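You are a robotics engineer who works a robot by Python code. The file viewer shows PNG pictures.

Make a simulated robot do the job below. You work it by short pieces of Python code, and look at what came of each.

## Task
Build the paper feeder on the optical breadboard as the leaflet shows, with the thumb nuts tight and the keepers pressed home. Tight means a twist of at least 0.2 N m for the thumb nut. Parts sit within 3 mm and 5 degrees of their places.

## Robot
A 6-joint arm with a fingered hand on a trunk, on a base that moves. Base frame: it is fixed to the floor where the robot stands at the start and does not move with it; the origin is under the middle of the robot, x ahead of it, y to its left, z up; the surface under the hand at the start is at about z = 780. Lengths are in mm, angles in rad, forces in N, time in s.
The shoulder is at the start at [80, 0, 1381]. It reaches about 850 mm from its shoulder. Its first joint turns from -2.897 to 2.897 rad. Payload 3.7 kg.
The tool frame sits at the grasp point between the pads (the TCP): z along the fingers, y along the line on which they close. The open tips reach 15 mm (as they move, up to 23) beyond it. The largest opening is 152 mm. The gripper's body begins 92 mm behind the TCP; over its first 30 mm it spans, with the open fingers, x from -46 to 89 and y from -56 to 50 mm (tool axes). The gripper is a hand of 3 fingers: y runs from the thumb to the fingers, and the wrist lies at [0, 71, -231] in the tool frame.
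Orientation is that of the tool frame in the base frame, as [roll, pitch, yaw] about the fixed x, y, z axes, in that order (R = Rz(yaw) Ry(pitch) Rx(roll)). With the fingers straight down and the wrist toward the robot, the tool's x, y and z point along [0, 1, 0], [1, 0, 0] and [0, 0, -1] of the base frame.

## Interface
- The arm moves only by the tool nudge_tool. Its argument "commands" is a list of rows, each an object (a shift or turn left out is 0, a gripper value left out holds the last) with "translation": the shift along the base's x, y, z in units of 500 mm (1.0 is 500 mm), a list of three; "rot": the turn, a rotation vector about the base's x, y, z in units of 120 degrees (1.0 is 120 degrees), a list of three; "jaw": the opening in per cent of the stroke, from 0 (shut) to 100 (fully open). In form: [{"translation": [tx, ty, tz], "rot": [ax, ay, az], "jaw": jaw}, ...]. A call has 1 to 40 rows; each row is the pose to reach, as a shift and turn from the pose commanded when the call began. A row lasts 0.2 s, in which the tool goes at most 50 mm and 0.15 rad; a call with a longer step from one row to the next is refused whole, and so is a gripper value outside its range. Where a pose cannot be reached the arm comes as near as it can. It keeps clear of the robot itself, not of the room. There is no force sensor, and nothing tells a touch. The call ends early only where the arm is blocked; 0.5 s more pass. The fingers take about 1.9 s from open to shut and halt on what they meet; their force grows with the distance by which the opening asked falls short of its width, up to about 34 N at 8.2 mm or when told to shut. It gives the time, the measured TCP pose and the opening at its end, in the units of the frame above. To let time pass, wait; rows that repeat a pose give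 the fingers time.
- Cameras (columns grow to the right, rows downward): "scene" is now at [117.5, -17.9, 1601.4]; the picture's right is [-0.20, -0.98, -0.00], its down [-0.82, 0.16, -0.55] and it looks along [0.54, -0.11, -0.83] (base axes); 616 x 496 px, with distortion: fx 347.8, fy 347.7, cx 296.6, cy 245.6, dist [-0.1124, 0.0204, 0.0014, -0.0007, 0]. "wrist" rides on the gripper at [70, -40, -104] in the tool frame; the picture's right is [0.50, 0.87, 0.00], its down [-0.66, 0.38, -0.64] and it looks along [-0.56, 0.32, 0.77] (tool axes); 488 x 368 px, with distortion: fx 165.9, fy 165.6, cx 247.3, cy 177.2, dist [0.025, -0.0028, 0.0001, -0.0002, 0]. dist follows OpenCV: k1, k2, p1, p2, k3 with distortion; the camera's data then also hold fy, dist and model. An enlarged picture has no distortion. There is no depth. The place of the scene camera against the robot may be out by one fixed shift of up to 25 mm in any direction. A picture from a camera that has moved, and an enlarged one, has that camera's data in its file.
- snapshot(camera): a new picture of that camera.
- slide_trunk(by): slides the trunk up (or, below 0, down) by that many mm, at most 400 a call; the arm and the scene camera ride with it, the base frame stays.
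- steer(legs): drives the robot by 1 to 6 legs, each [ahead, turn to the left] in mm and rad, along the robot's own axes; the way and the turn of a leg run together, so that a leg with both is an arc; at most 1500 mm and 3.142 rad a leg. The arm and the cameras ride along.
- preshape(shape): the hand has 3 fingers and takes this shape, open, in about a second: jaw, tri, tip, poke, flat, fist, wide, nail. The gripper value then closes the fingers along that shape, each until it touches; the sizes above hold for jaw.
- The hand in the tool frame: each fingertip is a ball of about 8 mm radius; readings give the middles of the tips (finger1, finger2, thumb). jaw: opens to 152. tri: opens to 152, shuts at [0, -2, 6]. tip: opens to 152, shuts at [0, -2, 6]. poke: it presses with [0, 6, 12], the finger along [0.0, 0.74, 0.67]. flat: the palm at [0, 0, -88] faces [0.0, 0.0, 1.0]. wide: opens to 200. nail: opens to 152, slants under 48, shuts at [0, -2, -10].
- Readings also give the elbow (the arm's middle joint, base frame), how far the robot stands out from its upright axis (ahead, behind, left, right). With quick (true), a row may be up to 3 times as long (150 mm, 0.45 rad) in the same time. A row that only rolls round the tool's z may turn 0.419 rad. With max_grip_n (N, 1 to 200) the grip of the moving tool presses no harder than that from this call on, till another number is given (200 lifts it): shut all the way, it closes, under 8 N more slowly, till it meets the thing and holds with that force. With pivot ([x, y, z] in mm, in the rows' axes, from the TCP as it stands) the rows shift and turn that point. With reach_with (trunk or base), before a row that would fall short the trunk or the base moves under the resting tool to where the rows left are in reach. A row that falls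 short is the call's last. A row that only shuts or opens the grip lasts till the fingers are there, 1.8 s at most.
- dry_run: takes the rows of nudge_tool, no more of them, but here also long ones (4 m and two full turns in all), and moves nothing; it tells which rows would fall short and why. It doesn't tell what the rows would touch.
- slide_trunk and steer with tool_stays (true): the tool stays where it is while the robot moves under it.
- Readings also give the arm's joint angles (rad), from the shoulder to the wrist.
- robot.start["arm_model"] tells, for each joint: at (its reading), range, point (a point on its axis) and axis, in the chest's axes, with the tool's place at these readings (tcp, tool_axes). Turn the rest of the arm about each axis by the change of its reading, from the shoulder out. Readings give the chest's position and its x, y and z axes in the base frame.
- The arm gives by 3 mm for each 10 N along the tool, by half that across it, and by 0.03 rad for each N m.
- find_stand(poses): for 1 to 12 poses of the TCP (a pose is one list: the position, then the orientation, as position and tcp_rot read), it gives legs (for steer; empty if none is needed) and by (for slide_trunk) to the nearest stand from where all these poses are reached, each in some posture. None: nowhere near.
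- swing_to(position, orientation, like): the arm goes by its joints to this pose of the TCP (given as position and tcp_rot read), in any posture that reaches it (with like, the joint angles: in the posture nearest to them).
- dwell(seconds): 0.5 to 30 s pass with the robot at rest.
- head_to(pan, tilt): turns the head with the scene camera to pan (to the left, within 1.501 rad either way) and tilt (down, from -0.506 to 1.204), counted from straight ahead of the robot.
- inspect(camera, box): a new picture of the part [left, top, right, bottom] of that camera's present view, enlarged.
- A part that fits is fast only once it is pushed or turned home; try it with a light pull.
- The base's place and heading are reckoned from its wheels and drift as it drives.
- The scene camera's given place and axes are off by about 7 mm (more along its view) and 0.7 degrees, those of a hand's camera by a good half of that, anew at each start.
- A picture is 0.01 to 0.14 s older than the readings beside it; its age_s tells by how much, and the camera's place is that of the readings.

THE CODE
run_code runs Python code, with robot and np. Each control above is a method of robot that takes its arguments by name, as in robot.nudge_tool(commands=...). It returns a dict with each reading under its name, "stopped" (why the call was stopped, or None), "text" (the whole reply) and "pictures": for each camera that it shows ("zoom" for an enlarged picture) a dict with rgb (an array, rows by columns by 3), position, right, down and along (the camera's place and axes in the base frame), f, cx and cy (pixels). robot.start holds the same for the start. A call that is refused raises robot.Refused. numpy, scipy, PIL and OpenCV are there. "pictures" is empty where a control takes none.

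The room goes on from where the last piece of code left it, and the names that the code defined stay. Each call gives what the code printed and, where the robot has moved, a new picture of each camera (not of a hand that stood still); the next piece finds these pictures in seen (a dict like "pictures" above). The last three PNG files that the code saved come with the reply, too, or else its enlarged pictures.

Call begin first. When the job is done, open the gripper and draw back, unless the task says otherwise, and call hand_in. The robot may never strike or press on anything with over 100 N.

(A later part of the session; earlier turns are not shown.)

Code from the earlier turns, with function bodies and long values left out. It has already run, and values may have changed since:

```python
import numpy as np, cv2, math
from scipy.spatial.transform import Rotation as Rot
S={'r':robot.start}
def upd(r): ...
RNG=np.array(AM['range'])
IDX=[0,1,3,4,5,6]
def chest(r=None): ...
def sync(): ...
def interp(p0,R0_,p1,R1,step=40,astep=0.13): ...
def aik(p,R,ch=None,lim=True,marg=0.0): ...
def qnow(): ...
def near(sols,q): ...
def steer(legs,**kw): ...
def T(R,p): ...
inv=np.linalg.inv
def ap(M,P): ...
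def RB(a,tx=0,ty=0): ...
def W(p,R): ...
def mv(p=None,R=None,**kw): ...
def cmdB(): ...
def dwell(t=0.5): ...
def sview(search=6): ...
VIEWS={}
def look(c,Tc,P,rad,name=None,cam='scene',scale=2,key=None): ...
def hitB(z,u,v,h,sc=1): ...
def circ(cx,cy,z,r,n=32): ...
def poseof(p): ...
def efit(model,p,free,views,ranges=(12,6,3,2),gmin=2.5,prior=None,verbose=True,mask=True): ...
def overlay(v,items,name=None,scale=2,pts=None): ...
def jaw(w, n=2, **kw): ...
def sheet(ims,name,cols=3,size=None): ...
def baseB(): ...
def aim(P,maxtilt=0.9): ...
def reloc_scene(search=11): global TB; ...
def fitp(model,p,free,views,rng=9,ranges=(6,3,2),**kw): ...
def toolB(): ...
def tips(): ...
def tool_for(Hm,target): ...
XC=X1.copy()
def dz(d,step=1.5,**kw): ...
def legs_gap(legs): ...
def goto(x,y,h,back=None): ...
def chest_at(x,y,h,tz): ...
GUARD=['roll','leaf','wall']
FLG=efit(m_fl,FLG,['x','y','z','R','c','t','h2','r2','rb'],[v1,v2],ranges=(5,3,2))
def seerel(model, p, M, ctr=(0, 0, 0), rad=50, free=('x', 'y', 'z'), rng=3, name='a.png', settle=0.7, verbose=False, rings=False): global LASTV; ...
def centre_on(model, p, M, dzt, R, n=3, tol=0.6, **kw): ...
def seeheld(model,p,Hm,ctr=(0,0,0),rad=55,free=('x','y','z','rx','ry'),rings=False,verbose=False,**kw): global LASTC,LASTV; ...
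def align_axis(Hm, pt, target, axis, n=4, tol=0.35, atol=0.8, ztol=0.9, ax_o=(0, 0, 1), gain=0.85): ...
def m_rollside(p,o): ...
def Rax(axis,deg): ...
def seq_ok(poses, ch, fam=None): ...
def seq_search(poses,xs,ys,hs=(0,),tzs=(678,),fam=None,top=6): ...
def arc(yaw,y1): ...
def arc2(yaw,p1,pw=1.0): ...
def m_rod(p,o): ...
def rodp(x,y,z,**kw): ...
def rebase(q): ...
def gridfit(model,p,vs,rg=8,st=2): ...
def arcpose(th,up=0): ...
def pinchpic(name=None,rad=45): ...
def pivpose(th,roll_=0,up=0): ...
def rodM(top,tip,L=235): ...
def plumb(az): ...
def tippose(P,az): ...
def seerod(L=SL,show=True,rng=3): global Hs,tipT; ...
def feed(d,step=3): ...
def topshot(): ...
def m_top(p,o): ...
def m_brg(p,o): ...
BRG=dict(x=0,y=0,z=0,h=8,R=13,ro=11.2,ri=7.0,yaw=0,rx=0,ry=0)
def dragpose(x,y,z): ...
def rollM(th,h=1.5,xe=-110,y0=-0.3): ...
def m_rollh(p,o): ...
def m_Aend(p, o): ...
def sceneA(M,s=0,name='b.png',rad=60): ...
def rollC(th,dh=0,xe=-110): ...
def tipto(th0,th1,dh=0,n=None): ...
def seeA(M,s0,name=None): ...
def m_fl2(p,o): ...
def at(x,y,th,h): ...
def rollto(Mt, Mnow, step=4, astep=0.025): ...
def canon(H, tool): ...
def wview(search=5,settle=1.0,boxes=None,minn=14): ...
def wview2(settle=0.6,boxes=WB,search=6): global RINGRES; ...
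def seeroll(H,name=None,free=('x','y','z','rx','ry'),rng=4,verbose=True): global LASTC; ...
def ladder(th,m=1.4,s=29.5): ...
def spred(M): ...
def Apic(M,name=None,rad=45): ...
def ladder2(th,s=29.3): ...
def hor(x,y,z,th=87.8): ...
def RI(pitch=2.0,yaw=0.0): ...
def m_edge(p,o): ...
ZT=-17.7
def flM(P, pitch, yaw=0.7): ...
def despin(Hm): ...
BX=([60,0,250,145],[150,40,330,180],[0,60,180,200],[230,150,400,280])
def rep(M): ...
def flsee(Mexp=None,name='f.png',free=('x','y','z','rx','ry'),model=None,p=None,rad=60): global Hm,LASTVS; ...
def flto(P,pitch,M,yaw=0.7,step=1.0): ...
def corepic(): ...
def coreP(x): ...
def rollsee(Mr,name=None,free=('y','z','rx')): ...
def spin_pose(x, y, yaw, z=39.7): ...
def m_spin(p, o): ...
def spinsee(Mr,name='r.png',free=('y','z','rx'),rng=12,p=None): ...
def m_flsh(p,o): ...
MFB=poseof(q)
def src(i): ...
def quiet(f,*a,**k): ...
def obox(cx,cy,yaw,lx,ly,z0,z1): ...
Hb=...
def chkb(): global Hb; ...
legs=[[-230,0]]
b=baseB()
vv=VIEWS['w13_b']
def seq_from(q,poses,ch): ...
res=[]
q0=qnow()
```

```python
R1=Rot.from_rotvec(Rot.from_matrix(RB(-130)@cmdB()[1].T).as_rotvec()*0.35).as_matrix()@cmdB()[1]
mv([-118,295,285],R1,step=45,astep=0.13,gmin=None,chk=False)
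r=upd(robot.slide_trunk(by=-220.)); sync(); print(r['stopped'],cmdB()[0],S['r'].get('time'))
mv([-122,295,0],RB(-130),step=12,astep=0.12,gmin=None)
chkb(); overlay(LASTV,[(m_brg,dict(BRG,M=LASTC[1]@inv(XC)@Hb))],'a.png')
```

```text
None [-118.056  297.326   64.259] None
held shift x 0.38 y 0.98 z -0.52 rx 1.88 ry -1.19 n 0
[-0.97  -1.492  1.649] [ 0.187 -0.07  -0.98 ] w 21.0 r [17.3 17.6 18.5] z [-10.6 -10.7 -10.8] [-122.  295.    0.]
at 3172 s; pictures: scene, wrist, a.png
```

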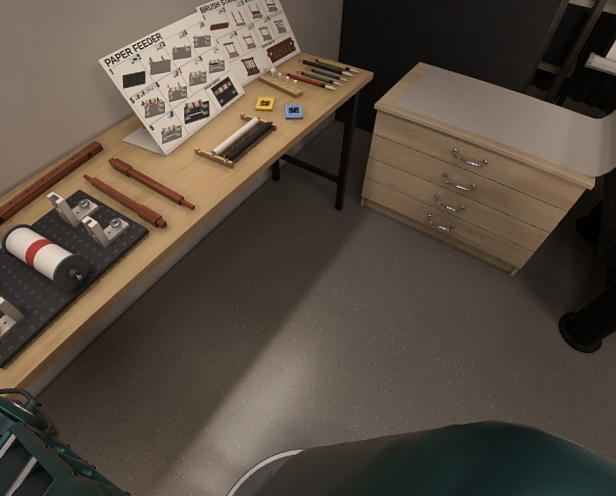

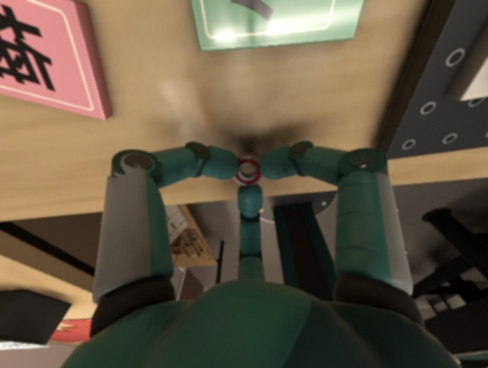

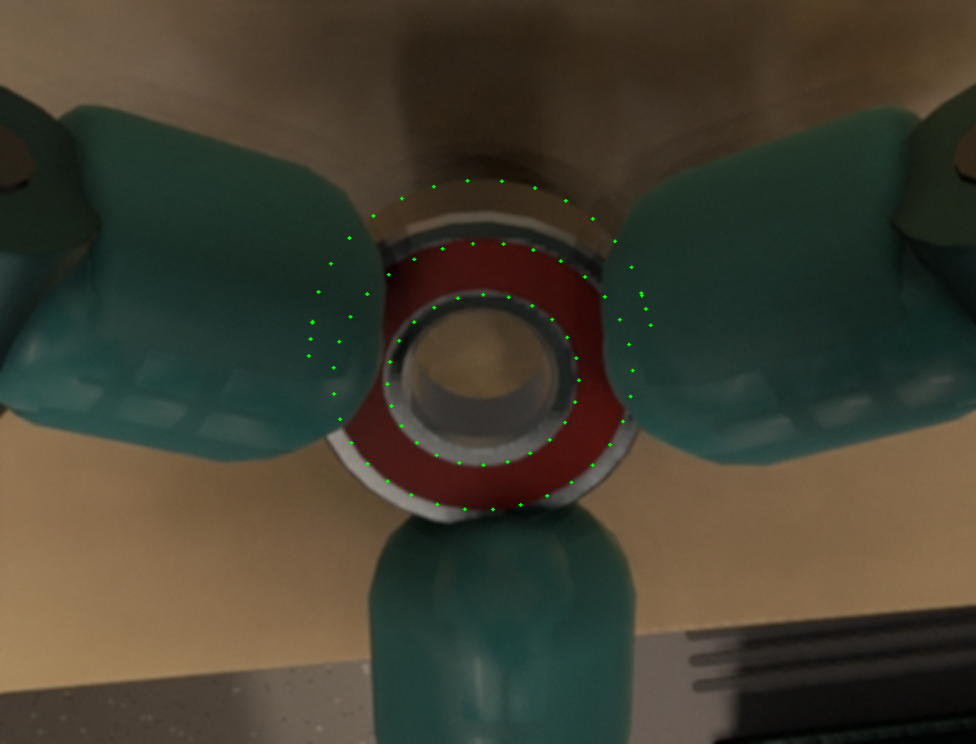

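```python
dz(-11,step=3)
for i in range(7):
    dz(-1.5); dwell(0.5); tool=toolB(); print('cmd',round(cmdB()[0][2],1),'tool',np.round(tool[:3,3],1),tips())
    if tool[2,3]-cmdB()[0][2]>1.6: break
chkb(); overlay(LASTV,[(m_brg,dict(BRG,M=LASTC[1]@inv(XC)@Hb))],'a.png')
```

```text
Traceback (most recent call last):
  File "code50", line 2, in dz
    def dz(d,step=1.5,**kw): return shiftM(T(np.eye(3),[0,0,d]),step=step,**kw)
                                    ~~~~~~^^^^^^^^^^^^^^^^^^^^^^^^^^^^^^^^^^^^^
  File "code49", line 7, in shiftM
    p,R=cmdB(); M=D@T(R,p); return mv(M[:3,3],M[:3,:3],step=step,**kw)
                                   ~~^^^^^^^^^^^^^^^^^^^^^^^^^^^^^^^^^
  File "code18", line 9, in mv
    return move(None if p is None else ap(TB,p),None if R is None else TB[:3,:3]@R,**kw)
  File "code106", line 24, in move
    if wv[0]<gmin: raise RuntimeError('too close %s'%(wv,))
                   ^^^^^^^^^^^^^^^^^^^^^^^^^^^^^^^^^^^^^^^^
RuntimeError: too close (-8.5, 'table', 0, (np.float64(-122.0), np.float64(295.0), np.float64(-11.0)))
at 3172 s; pictures: none, as the robot has not moved
```

```python
GUARD[:]=['leaf','wall','roll','FL_up','NL_up']
dz(-11,step=3)
for i in range(7):
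    dz(-1.5); dwell(0.5); tool=toolB(); print('cmd',round(cmdB()[0][2],1),'tool',np.round(tool[:3,3],1),tips())
    if tool[2,3]-cmdB()[0][2]>1.6: break
chkb(); overlay(LASTV,[(m_brg,dict(BRG,M=LASTC[1]@inv(XC)@Hb))],'a.png')
```

```text
cmd -12.5 tool [-121.7  293.   -13.3] w 21.2 r [18.  17.6 18.5] z [ -9.7 -10.7 -10.8]
cmd -14.0 tool [-121.2  293.6  -13.7] w 21.2 r [17.6 17.6 18.5] z [-10.8 -10.7 -10.8]
cmd -15.5 tool [-122.5  293.4  -14.5] w 19.6 r [17.7 17.9 19. ] z [ -9.9  -9.7 -10.2]
cmd -17.0 tool [-122.5  293.4  -14.7] w 19.8 r [17.7 17.9 18.6] z [ -9.9  -9.7 -11.5]
held shift x -0.05 y -0.86 z -3.64 rx -1.43 ry -2.97 n 0
[-1.695 -0.378  5.145] [ 0.135 -0.096 -0.986] w 19.8 r [17.7 17.9 18.6] z [ -9.9  -9.7 -11.5] [-122.  295.  -17.]
at 3179 s; pictures: scene, wrist, a.png
```

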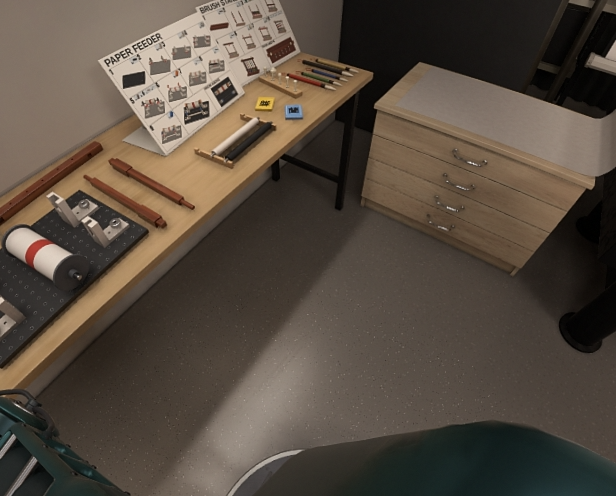

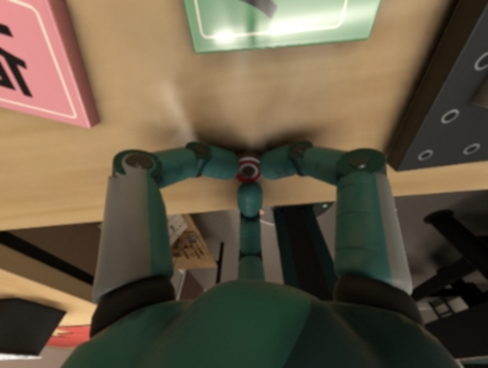

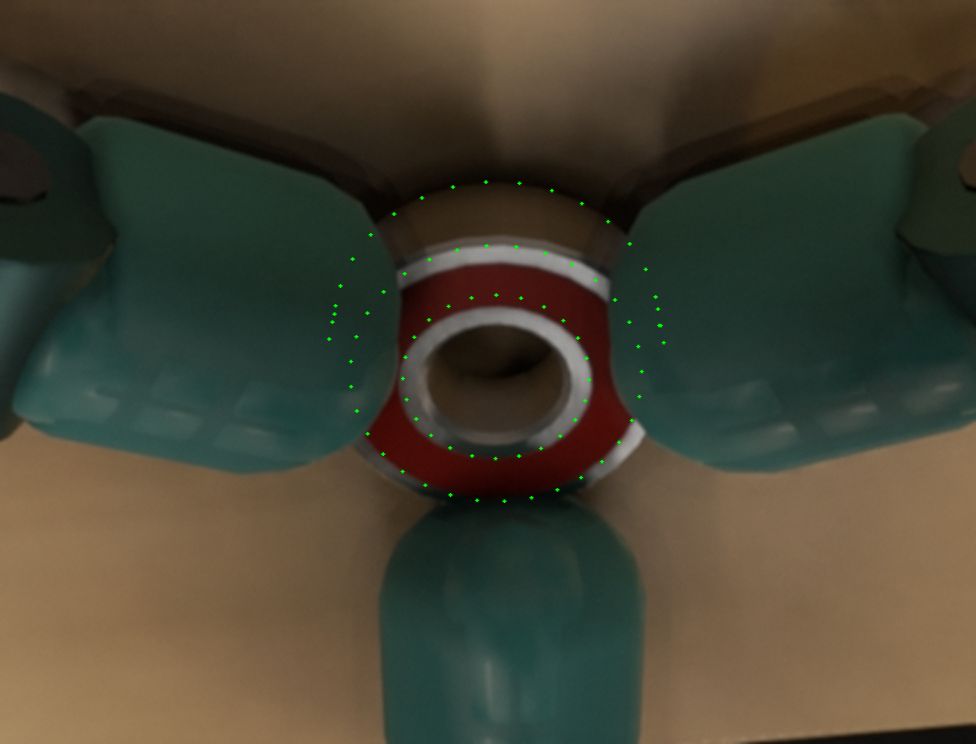

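```python
dz(2.0); jaw(28); jaw(37,n=3); print(tips())
dz(6,step=3)
Mb=T(np.eye(3),[-123,294,-17.5])
Mb,tool,n=seerel(m_brg,BRG,Mb,ctr=(0,0,6),rad=40,free=('x','y','z'),rng=5,verbose=True,name='b.png'); print(Mb[:3,3],tool[:3,3],cmdB()[0],np.degrees(Rot.from_matrix(RB(-130)@tool[:3,:3].T).as_rotvec()))
def nailpick(Mb,R,force):
    Mb,tool=centre_on(m_brg,BRG,Mb,3,R,ctr=(0,0,6),rad=40,free=('x','y','z'),rng=3,name='b.png')
    lag0=toolB()[2,3]-cmdB()[0][2]
    for i in range(8):
        dz(-1.2); dwell(0.5); tool=toolB(); print('cmd',round(cmdB()[0][2],1),'tool',np.round(tool[:3,3],1),tips())
        if tool[2,3]-cmdB()[0][2]>2.0: break
    dz(0.6)
    jaw(0,n=2,max_grip_n=force); dwell(0.8); print(tips())
    M1,tool,n=seerel(m_brg,BRG,Mb,ctr=(0,0,6),rad=35,free=('x','y','z','rx','ry'),rng=3,verbose=True,name=None); H_=despin(inv(tool)@M1); print(H_[:3,3],H_[:3,2])
    return H_
Hb=nailpick(Mb,RB(-130),3)
dz(6,step=2); chkb()
for i in range(3):
    dwell(8); chkb()
overlay(LASTV,[(m_brg,dict(BRG,M=LASTC[1]@inv(XC)@Hb))],'a.png')
```

```text
w 35.6 r [27.5 26.5 27.5] z [ -9.9  -9.6 -10. ]
fit n [70] med 0.19 x=1.61(0.12) y=1.07(0.03) z=-0.80(0.18)
[-121.394  295.071  -18.297] [-122.165  293.682   -9.641] [-122.  295.   -9.] [ 0.268 -0.    -0.216]
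 off [ 0.74  1.39 -5.7 ]
 off [ 1.79 -0.36 -0.03]
 off [-0.34 -0.42  0.53]
cmd -15.9 tool [-120.1  295.6  -16. ] w 35.6 r [27.5 26.5 27.5] z [ -9.9  -9.6 -10. ]
cmd -17.1 tool [-119.9  295.   -17.1] w 35.6 r [27.5 26.5 27.5] z [ -9.9  -9.6 -10. ]
cmd -18.3 tool [-118.6  296.   -18.5] w 35.6 r [27.5 26.5 27.5] z [ -9.9  -9.6 -10. ]
cmd -19.5 tool [-119.4  294.2  -19.9] w 35.7 r [27.5 26.5 27.5] z [ -9.9  -9.6 -10. ]
cmd -20.7 tool [-119.3  295.1  -19.2] w 36.2 r [27.5 26.5 27.5] z [ -9.9  -9.6 -10. ]
cmd -21.9 tool [-119.2  295.2  -19.1] w 37.5 r [25.9 26.5 27.5] z [-10.1  -9.6 -10. ]
w 24.8 r [20.1 19.5 20.8] z [-10.1 -10.8 -10.9]
fit n [61] med 0.26 x=0.71(0.20) y=0.93(0.08) z=0.03(0.23) rx=0.08(0.47) ry=0.27(0.32)
[-0.002 -0.2   -3.254] [ 0.007 -0.    -1.   ]
held shift x 0.04 y 0.24 z -0.45 rx 1.09 ry 0.07 n 0
[ 0.03  -0.436 -2.805] [ 0.009  0.019 -1.   ] w 24.0 r [20.  20.2 20.8] z [ -9.1 -10.3 -10.9] [-119.464  296.031  -15.335]
held shift x 0.10 y 0.09 z -0.01 rx -1.92 ry -0.20 n 0
[ 0.132 -0.524 -2.793] [ 0.005 -0.015 -1.   ] w 24.5 r [18.7 19.6 20.4] z [-10.9 -11.5 -11. ] [-119.464  296.031  -15.335]
held shift x 0.02 y 0.30 z -0.40 rx 1.18 ry -0.18 n 0
[ 0.146 -0.823 -2.393] [ 0.002  0.006 -1.   ] w 24.0 r [19.6 19.8 20.2] z [ -9.9  -9.9 -10.1] [-119.464  296.031  -15.335]
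held shift x 0.23 y -0.17 z 0.15 rx -1.10 ry -0.79 n 0
[ 0.375 -0.648 -2.543] [-0.012 -0.013 -1.   ] w 24.2 r [19.7 19.8 20.2] z [-11.4  -9.9 -10.1] [-119.464  296.031  -15.335]
at 3224 s; pictures: scene, wrist, b.png, a.png
```

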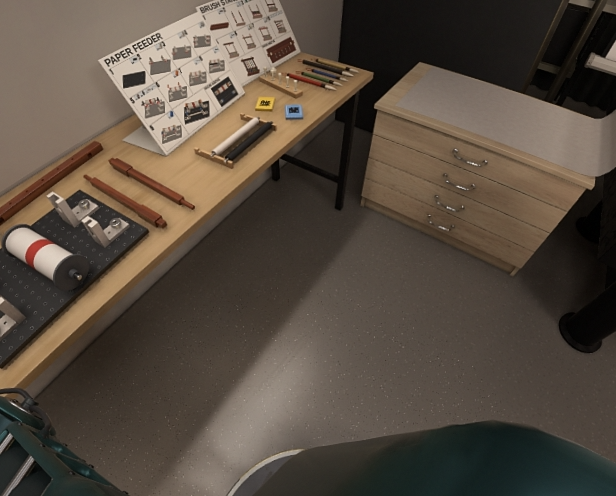

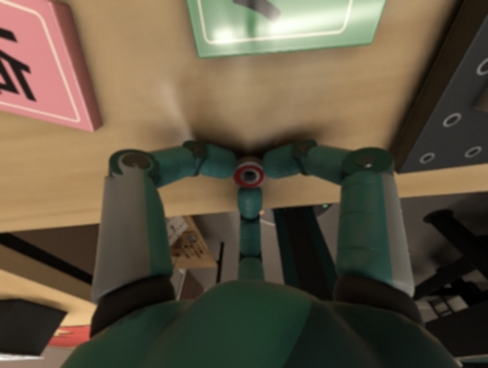

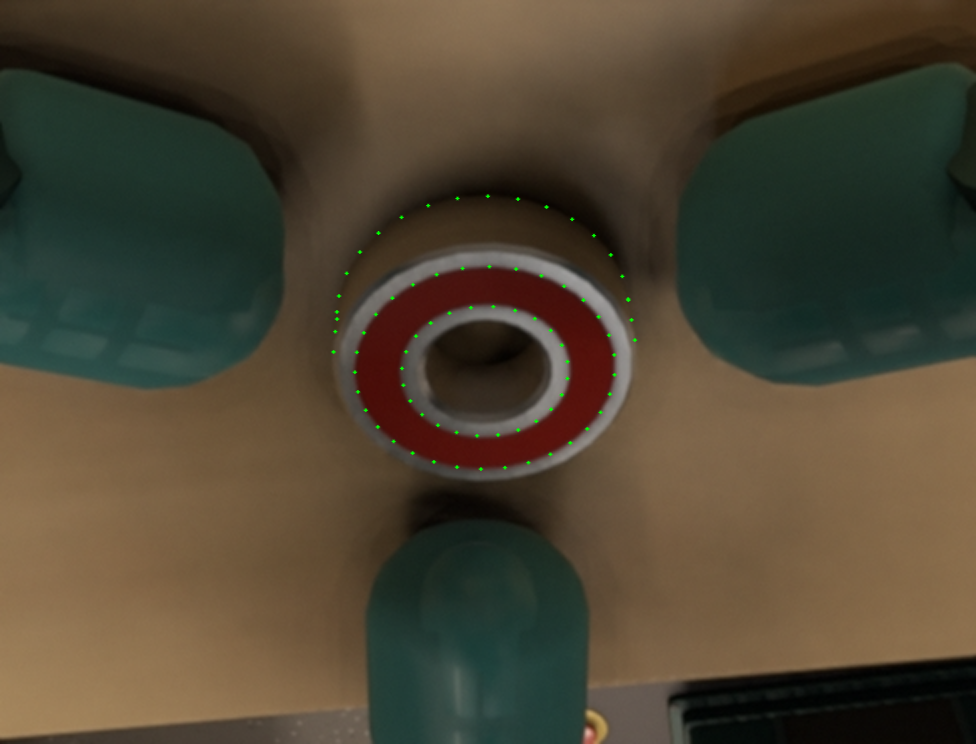

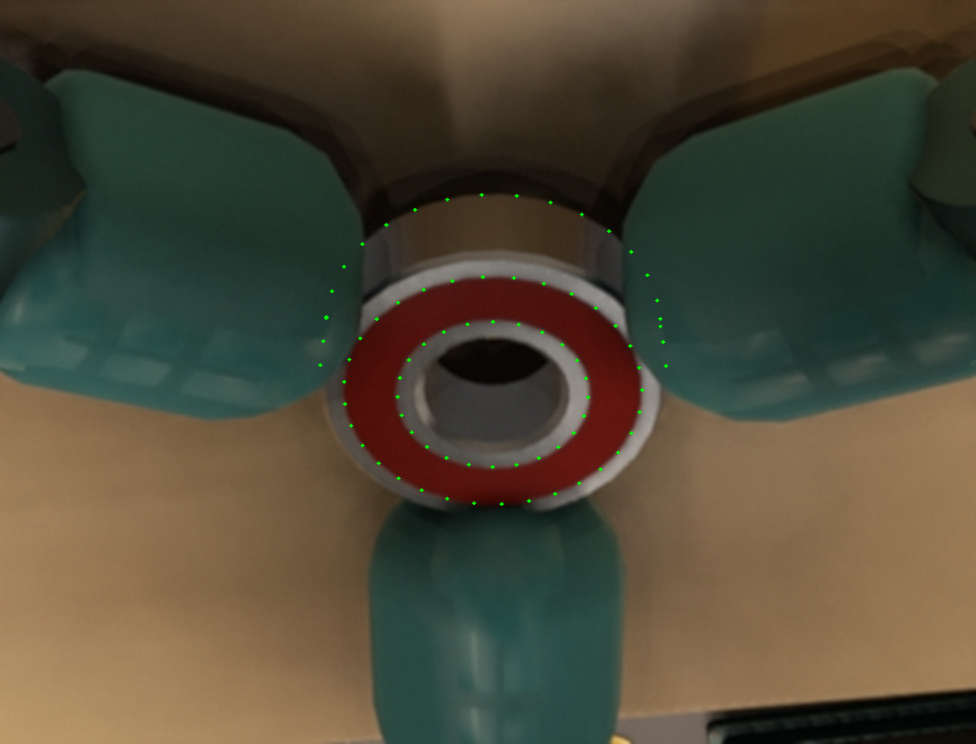

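```python
reloc_scene(); chkb()
aim([-120,60,30]); cs,Ts,ns=sview(); v=look(cs,Ts,MFB[:3,3],60,None,key='s14_fb')
q=dict(FLG,M=MFB,x=0,y=0,z=0,yaw=0,rx=0,ry=0,s=11.06)
q=efit(m_flsh,q,['y','z','s'],[v],ranges=(4,3,2)); overlay(v,[(m_flsh,q)],'b.png'); print(ap(poseof(q),[0,0,13+q['s']]))
b=baseB(); q0=qnow(); print(b,q0)
TIP2=ap(MFB,[0,0,24.06])
for path in ([([-125,295,100],RB(-130)),([-150,200,170],RI(0,4)),([-185,-17,130],RI(0,4.2)),([-165,-16,39],RI(0,4.2)),([-138,-14,39],RI(0,4.2))],
             [([-125,295,120],RB(-130)),([-130,140,190],RB(-130)),([-170,-17,150],RI(0,4.2)),([-165,-16,39],RI(0,4.2)),([-138,-14,39],RI(0,4.2))]):
    print(seq_from(q0,[cmdB()]+path,chest()))
chkb()
```

```text
reloc scene 91 0.009 [ 4.046 -8.689  0.717 -0.    -0.001 -0.01 ]
base [-800.089  152.893   -0.205]
held shift x -0.14 y 0.19 z -0.29 rx 1.12 ry 0.06 n 0
[ 0.243 -0.835 -2.252] [-0.011  0.006 -1.   ] w 24.0 r [19.8 19.9 20.2] z [-10.1 -10.  -10.1] [-126.451  303.511  -15.335]
fit n [182] med 0.18 y=0.11(0.02) z=-0.16(0.02) s=11.10(0.07)
[-150.348  -15.018   39.115]
[-800.089  152.893   -0.205] [-0.176  0.925  0.     0.757  0.473 -1.162  2.353]
(np.float64(0.4157721191710338), array([ 0.598,  0.415,  0.   ,  1.196,  1.223, -1.332, -0.289]))
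(np.float64(0.16667135800971278), array([ 0.598,  0.415,  0.   ,  1.196,  1.223, -1.332, -0.289]))
held shift x -0.12 y 0.02 z -0.09 rx 0.22 ry 1.16 n 0
[ 0.119 -0.86  -2.158] [ 0.01  0.01 -1.  ] w 24.0 r [20.3 19.9 20.2] z [ -9.4 -10.  -10.1] [-126.451  303.511  -15.335]
at 3228 s; pictures: scene, wrist, loc.png, b.png
```

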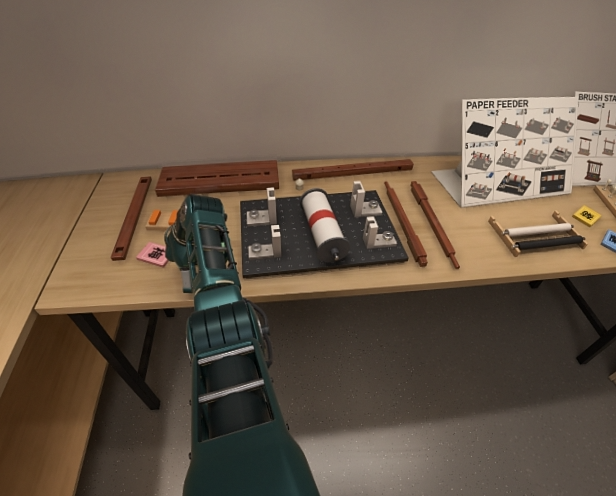

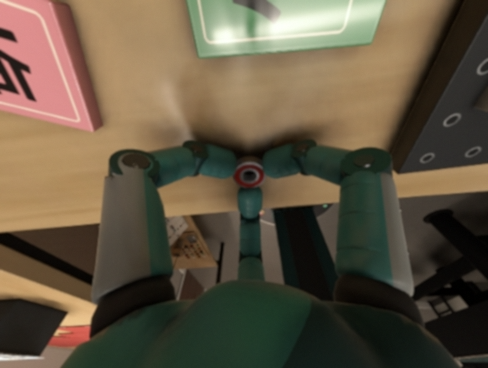

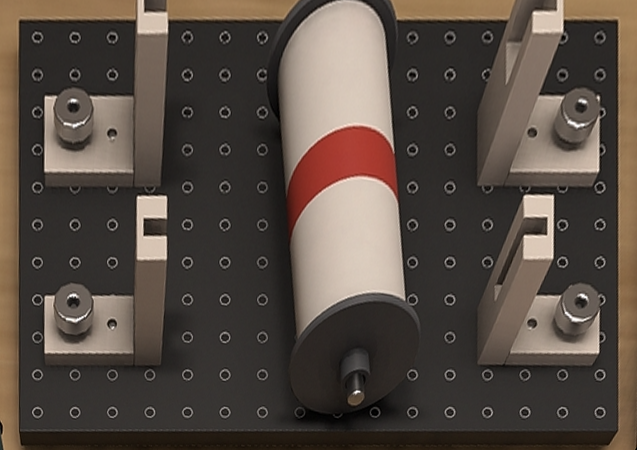

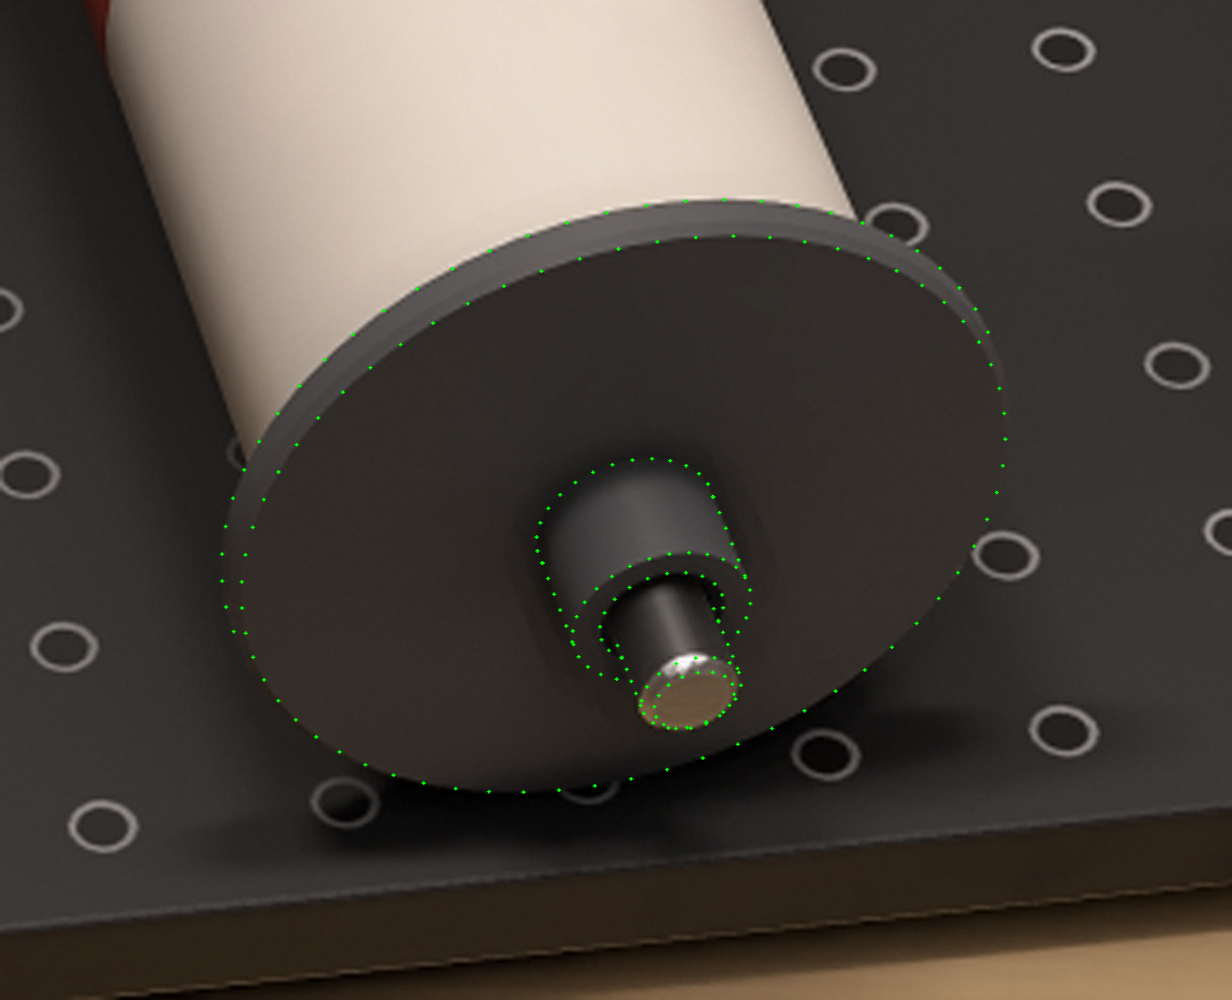

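```python
TIP2=np.array([-150.4,-15.0,38.9]); AXB=-MFB[:3,2]; AXB=np.array([AXB[0],AXB[1],0]); AXB/=np.linalg.norm(AXB)
def brsee(name='f.png'):
    global Hb,LASTVS,LASTVW
    c,Tc,n=wview2(settle=0.5,boxes=BX); tool=Tc@inv(XC); M0=tool@Hb
    vw=look(c,Tc,ap(M0,[0,0,4]),32,None,'wrist')
    cs,Ts,ns=sview(); vs=look(cs,Ts,ap(M0,[0,0,-6]),36,None)
    q=dict(BRG,M=M0,x=0,y=0,z=0,yaw=0,rx=0,ry=0)
    q=fitp(m_brg,q,['x','y','z','rx','ry'],[vw],rng=2,verbose=False); Mw=poseof(q)
    q=efit(m_brg,q,['x','y','z','rx','ry'],[vw,vs],ranges=(4,3,2),verbose=False)
    M=poseof(q); Hb=despin(inv(tool)@M); M=tool@Hb
    if name: sheet([overlay(vs,[(m_brg,q),(m_flsh,dict(FLG,M=MFB,x=0,y=0,z=0,s=11.06))],scale=1.5),overlay(vw,[(m_brg,q)],scale=1.5)],name,cols=2)
    LASTVS=vs; LASTVW=vw
    e=M[:3,3]-TIP2; a=-M[:3,2]; ew=Mw[:3,3]-TIP2; L=np.cross([0,0,1],AXB)
    print('n',n,ns,'along %.2f lat %.2f up %.2f (wrist only %.2f %.2f %.2f) pitch %.2f yaw %.2f'%(e@AXB,e@L,e[2],ew@AXB,ew@L,ew[2],np.degrees(np.arcsin(a[2])),np.degrees(np.arctan2(a[1],a[0]))),'inhand',Hb[:3,3].round(2),tips())
    return M
def brto(s,M,step=1.0,rot=True,off=(0,0,0)):
    R=(Rot.align_vectors([-AXB],[M[:3,2]])[0].as_matrix() if rot else np.eye(3))@M[:3,:3]
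    Mt=T(R,TIP2+AXB*s+np.array(off,float)); rollto(Mt,M,step=step,astep=0.02); return Mt
dz(-4.5,step=1.5); jaw(30); jaw(37,n=3)
Mb=toolB()@Hb; Mb=T(np.eye(3),np.r_[Mb[:2,3],-18])
Hb=nailpick(Mb,cmdB()[1],3)
dz(10,step=4); chkb()
GUARD[:]=['leaf','wall','FL_up','NL_up','NR_up']
mv([-125,295,100],RB(-130),step=30)
mv([-150,200,170],RI(0,4),step=30,astep=0.12)
mv([-185,-17,130],RI(0,4.2),step=35)
mv([-172,-16.5,50],RI(0,4.2),step=25)
mv(*tool_for(Hb,T(RI(0,4.2)@np.diag([1,-1,-1.]),TIP2-AXB*8)),step=8)
M=brsee()
```

```text
off [0.64 0.75 4.52]
 off [ 0.4  -0.73  0.7 ]
 off [ 0.51  0.31 -0.16]
cmd -15.8 tool [-125.5  303.3  -15.6] w 34.9 r [26.6 26.7 25.8] z [ -9.2 -10.1  -9.7]
cmd -17.0 tool [-126.9  302.4  -16.8] w 34.9 r [26.6 26.7 25.8] z [ -9.2 -10.1  -9.7]
cmd -18.2 tool [-126.4  303.1  -18.1] w 34.9 r [26.6 26.7 25.8] z [ -9.2 -10.1  -9.7]
cmd -19.4 tool [-124.1  303.   -18.9] w 34.9 r [26.6 26.7 25.8] z [ -9.2 -10.1  -9.7]
cmd -20.6 tool [-124.   303.1  -19.1] w 35.2 r [26.6 26.7 25.8] z [ -9.2 -10.1  -9.7]
cmd -21.8 tool [-123.9  303.1  -19.3] w 37.1 r [26.6 26.7 25.8] z [ -9.2 -10.1  -9.7]
w 24.9 r [19.5 19.5 20.8] z [-10.9 -11.4 -10.7]
fit n [61] med 0.21 x=0.21(0.20) y=-1.18(0.06) z=0.06(0.21) rx=-0.29(0.37) ry=0.10(0.30)
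[-0.13  -0.477 -3.001] [ 0.001 -0.003 -1.   ]
held shift x -0.17 y 0.06 z -0.54 rx 0.77 ry 1.58 n 0
[-0.305 -0.537 -2.465] [ 0.029  0.01  -1.   ] w 23.9 r [18.9 19.7 21.6] z [-10.   -9.8  -9.8] [-125.412  303.536  -11.218]
n 41 88 along -6.40 lat -0.46 up -0.01 (wrist only -6.41 -0.41 0.02) pitch 1.89 yaw 4.11 inhand [-0.12 -0.54 -2.25] w 23.8 r [19.4 19.7 20.2] z [ -9.6  -9.6 -10. ]
at 3255 s; pictures: scene, wrist, b.png, f.png
```

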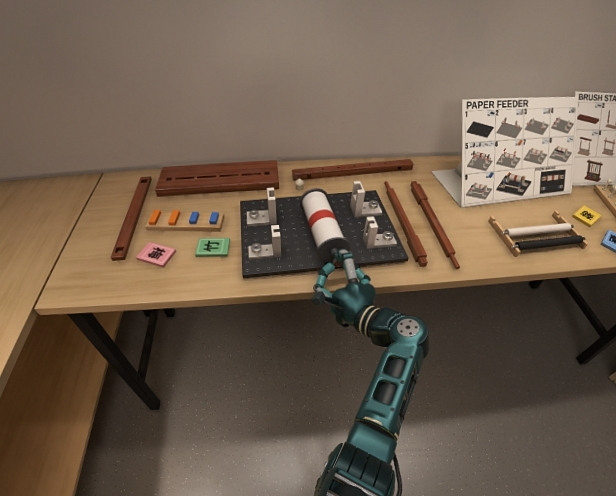

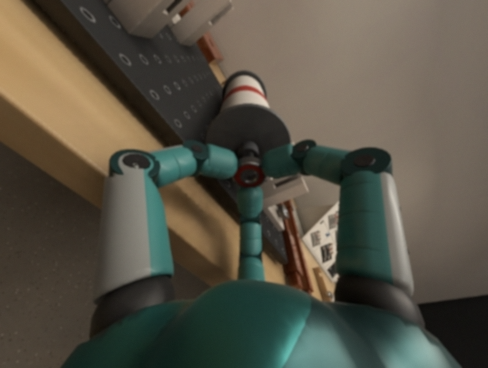

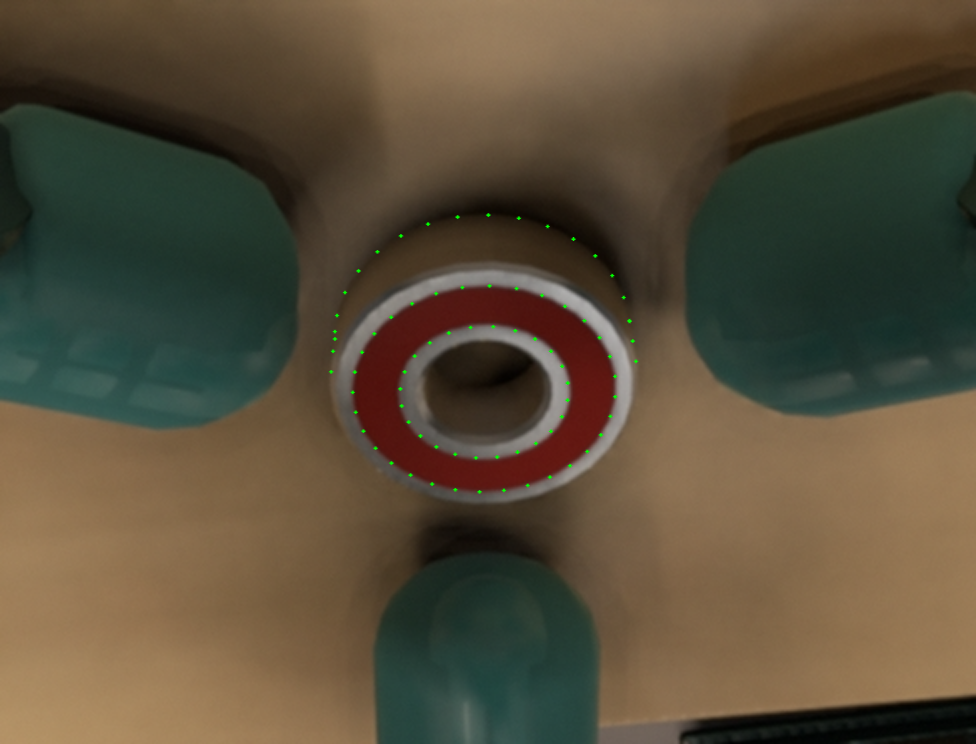

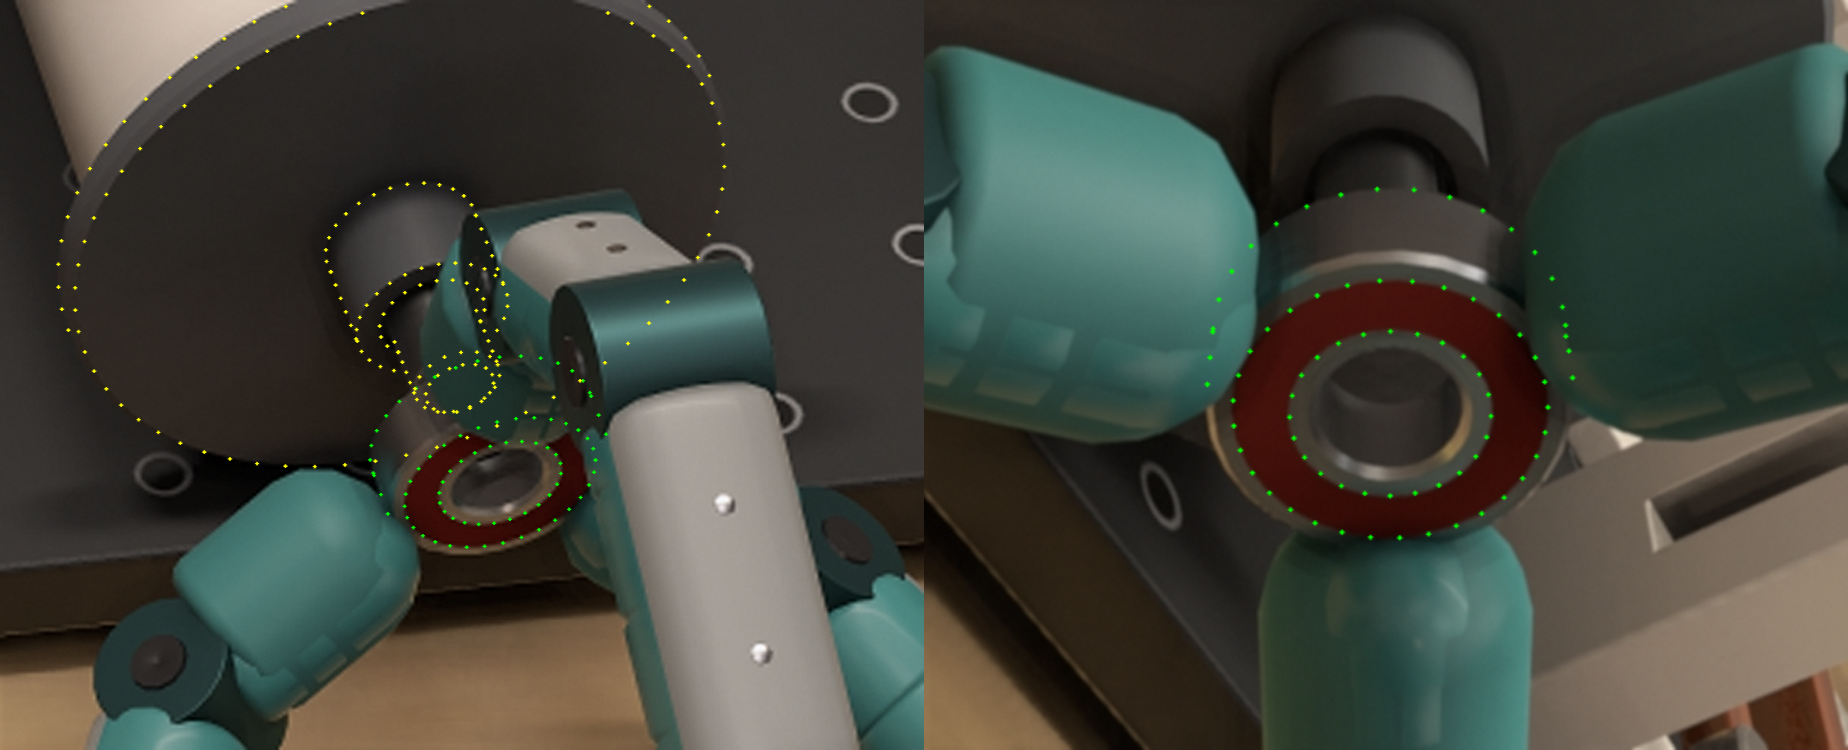

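```python
brto(-1.0,M,step=1.5); M=brsee(None)
L_=np.cross([0,0,1],AXB)
def laterr(M): e=M[:3,3]-TIP2; return np.hypot(e@L_,e[2])
for i in range(2):
    if laterr(M)<0.35: break
    brto(-0.5,M,step=1.0,rot=False); M=brsee(None)
brto(3.5,M,step=0.7,rot=False); M=brsee()
```

```text
n 43 88 along -0.99 lat -0.87 up 0.48 (wrist only -1.02 -0.81 0.51) pitch 0.26 yaw 4.19 inhand [-0.1  -0.55 -2.27] w 23.8 r [19.4 19.7 20.2] z [ -9.6  -9.6 -10. ]
n 42 88 along -0.76 lat 0.06 up 0.28 (wrist only -0.79 0.10 0.32) pitch 0.20 yaw 4.19 inhand [-0.12 -0.56 -2.25] w 23.8 r [19.4 19.7 20.2] z [ -9.6  -9.6 -10. ]
n 43 88 along 3.38 lat 0.30 up -0.25 (wrist only 3.28 0.36 -0.21) pitch 0.72 yaw 2.41 inhand [-0.24 -0.23 -2.3 ] w 23.9 r [19.4 19.5 20.2] z [ -9.6  -9.8 -10. ]
at 3260 s; pictures: scene, wrist, f.png
```

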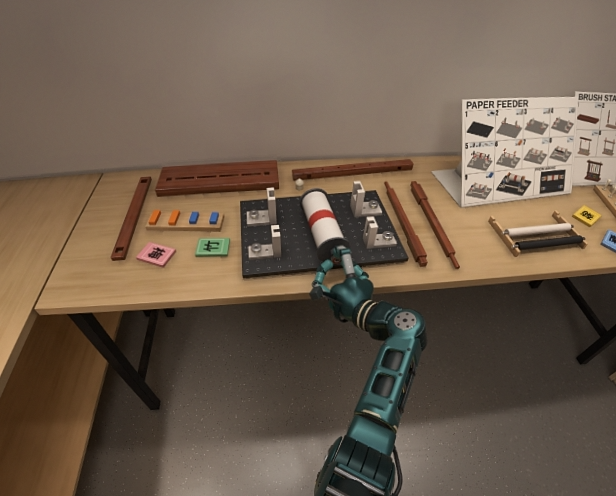

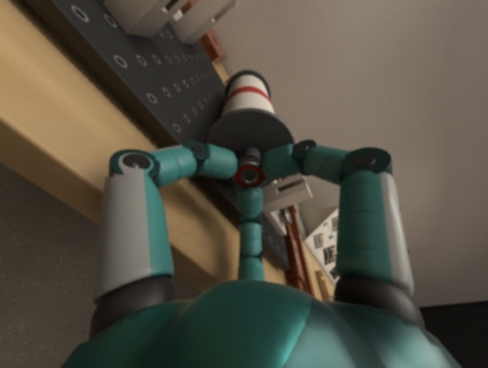

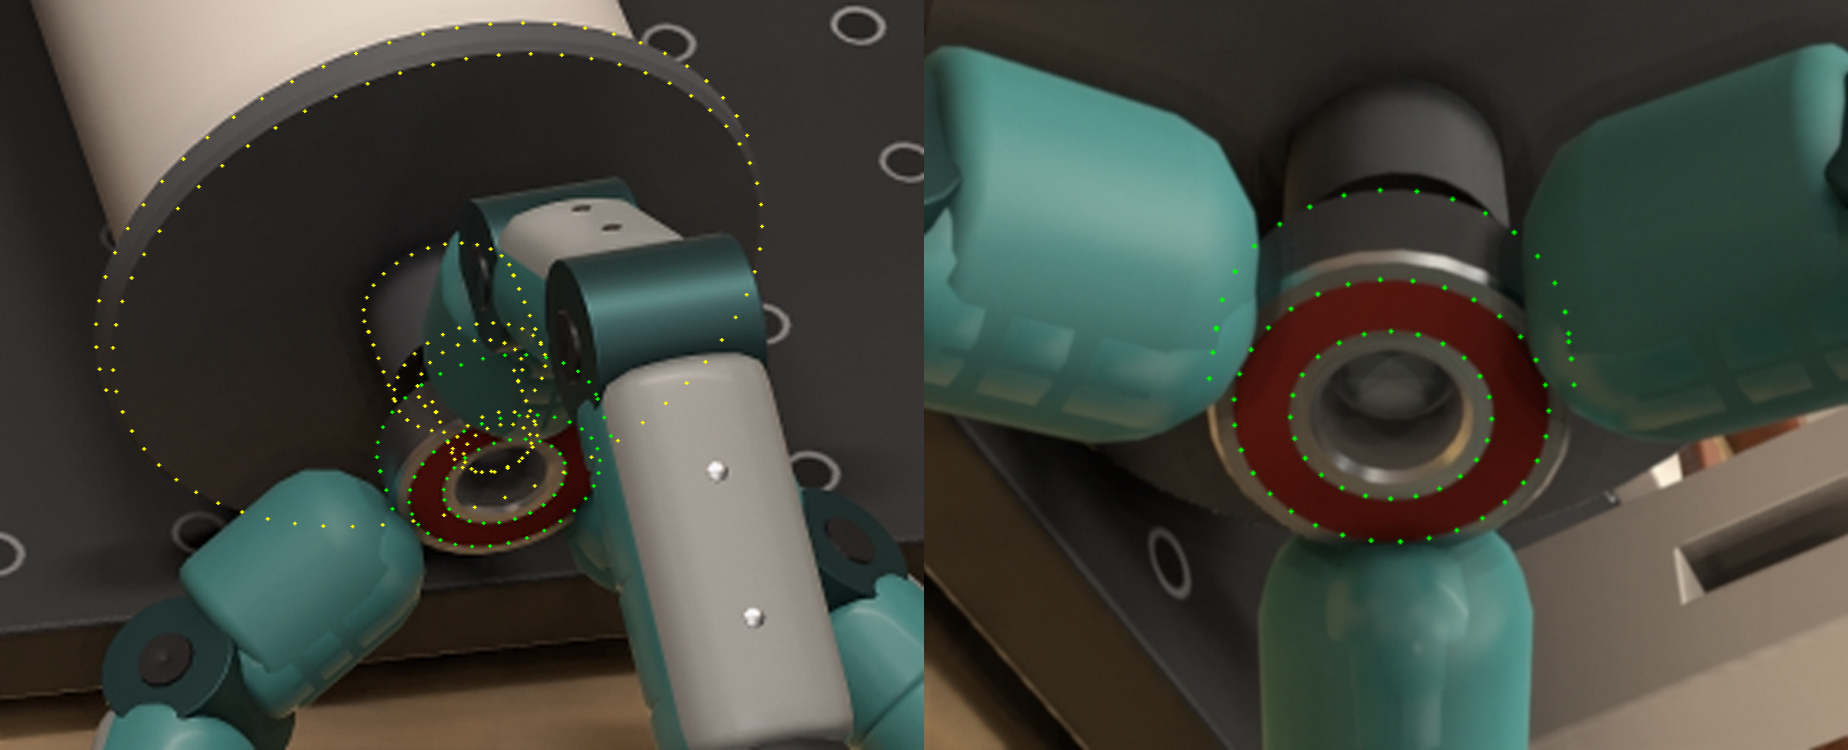

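```python
def shaftin(M,name='a.png'):
    v=LASTVW; 
    def m_end(p,o): return [circ(0,0,p['s'],4,20),circ(0,0,p['s']-1,5,20)],[]
    return overlay(v,[(m_end,dict(M=T(M[:3,:3],TIP2),x=0,y=0,z=0,s=0))],name,scale=2)
brto(7,M,step=0.7,rot=False,off=-0.25*L_+[0,0,0.1]); M=brsee(None); i1=shaftin(M,None)
brto(10.6,M,step=0.7,rot=False); M=brsee(); i2=shaftin(M,None)
sheet([i1,i2],'a.png',cols=2)
```

```text
n 43 88 along 7.01 lat -0.68 up 0.33 (wrist only 7.15 -0.79 0.30) pitch -0.78 yaw 2.67 inhand [-0.47 -0.6  -2.37] w 23.9 r [19.4 19.6 20.2] z [ -9.6 -11.1 -10. ]
n 44 88 along 11.18 lat 0.59 up -0.21 (wrist only 11.22 0.60 -0.18) pitch -0.59 yaw 3.68 inhand [-0.32 -0.64 -2.08] w 23.6 r [19.4 19.3 20.1] z [ -9.6 -10.3 -10. ]
at 3265 s; pictures: scene, wrist, f.png, a.png
```

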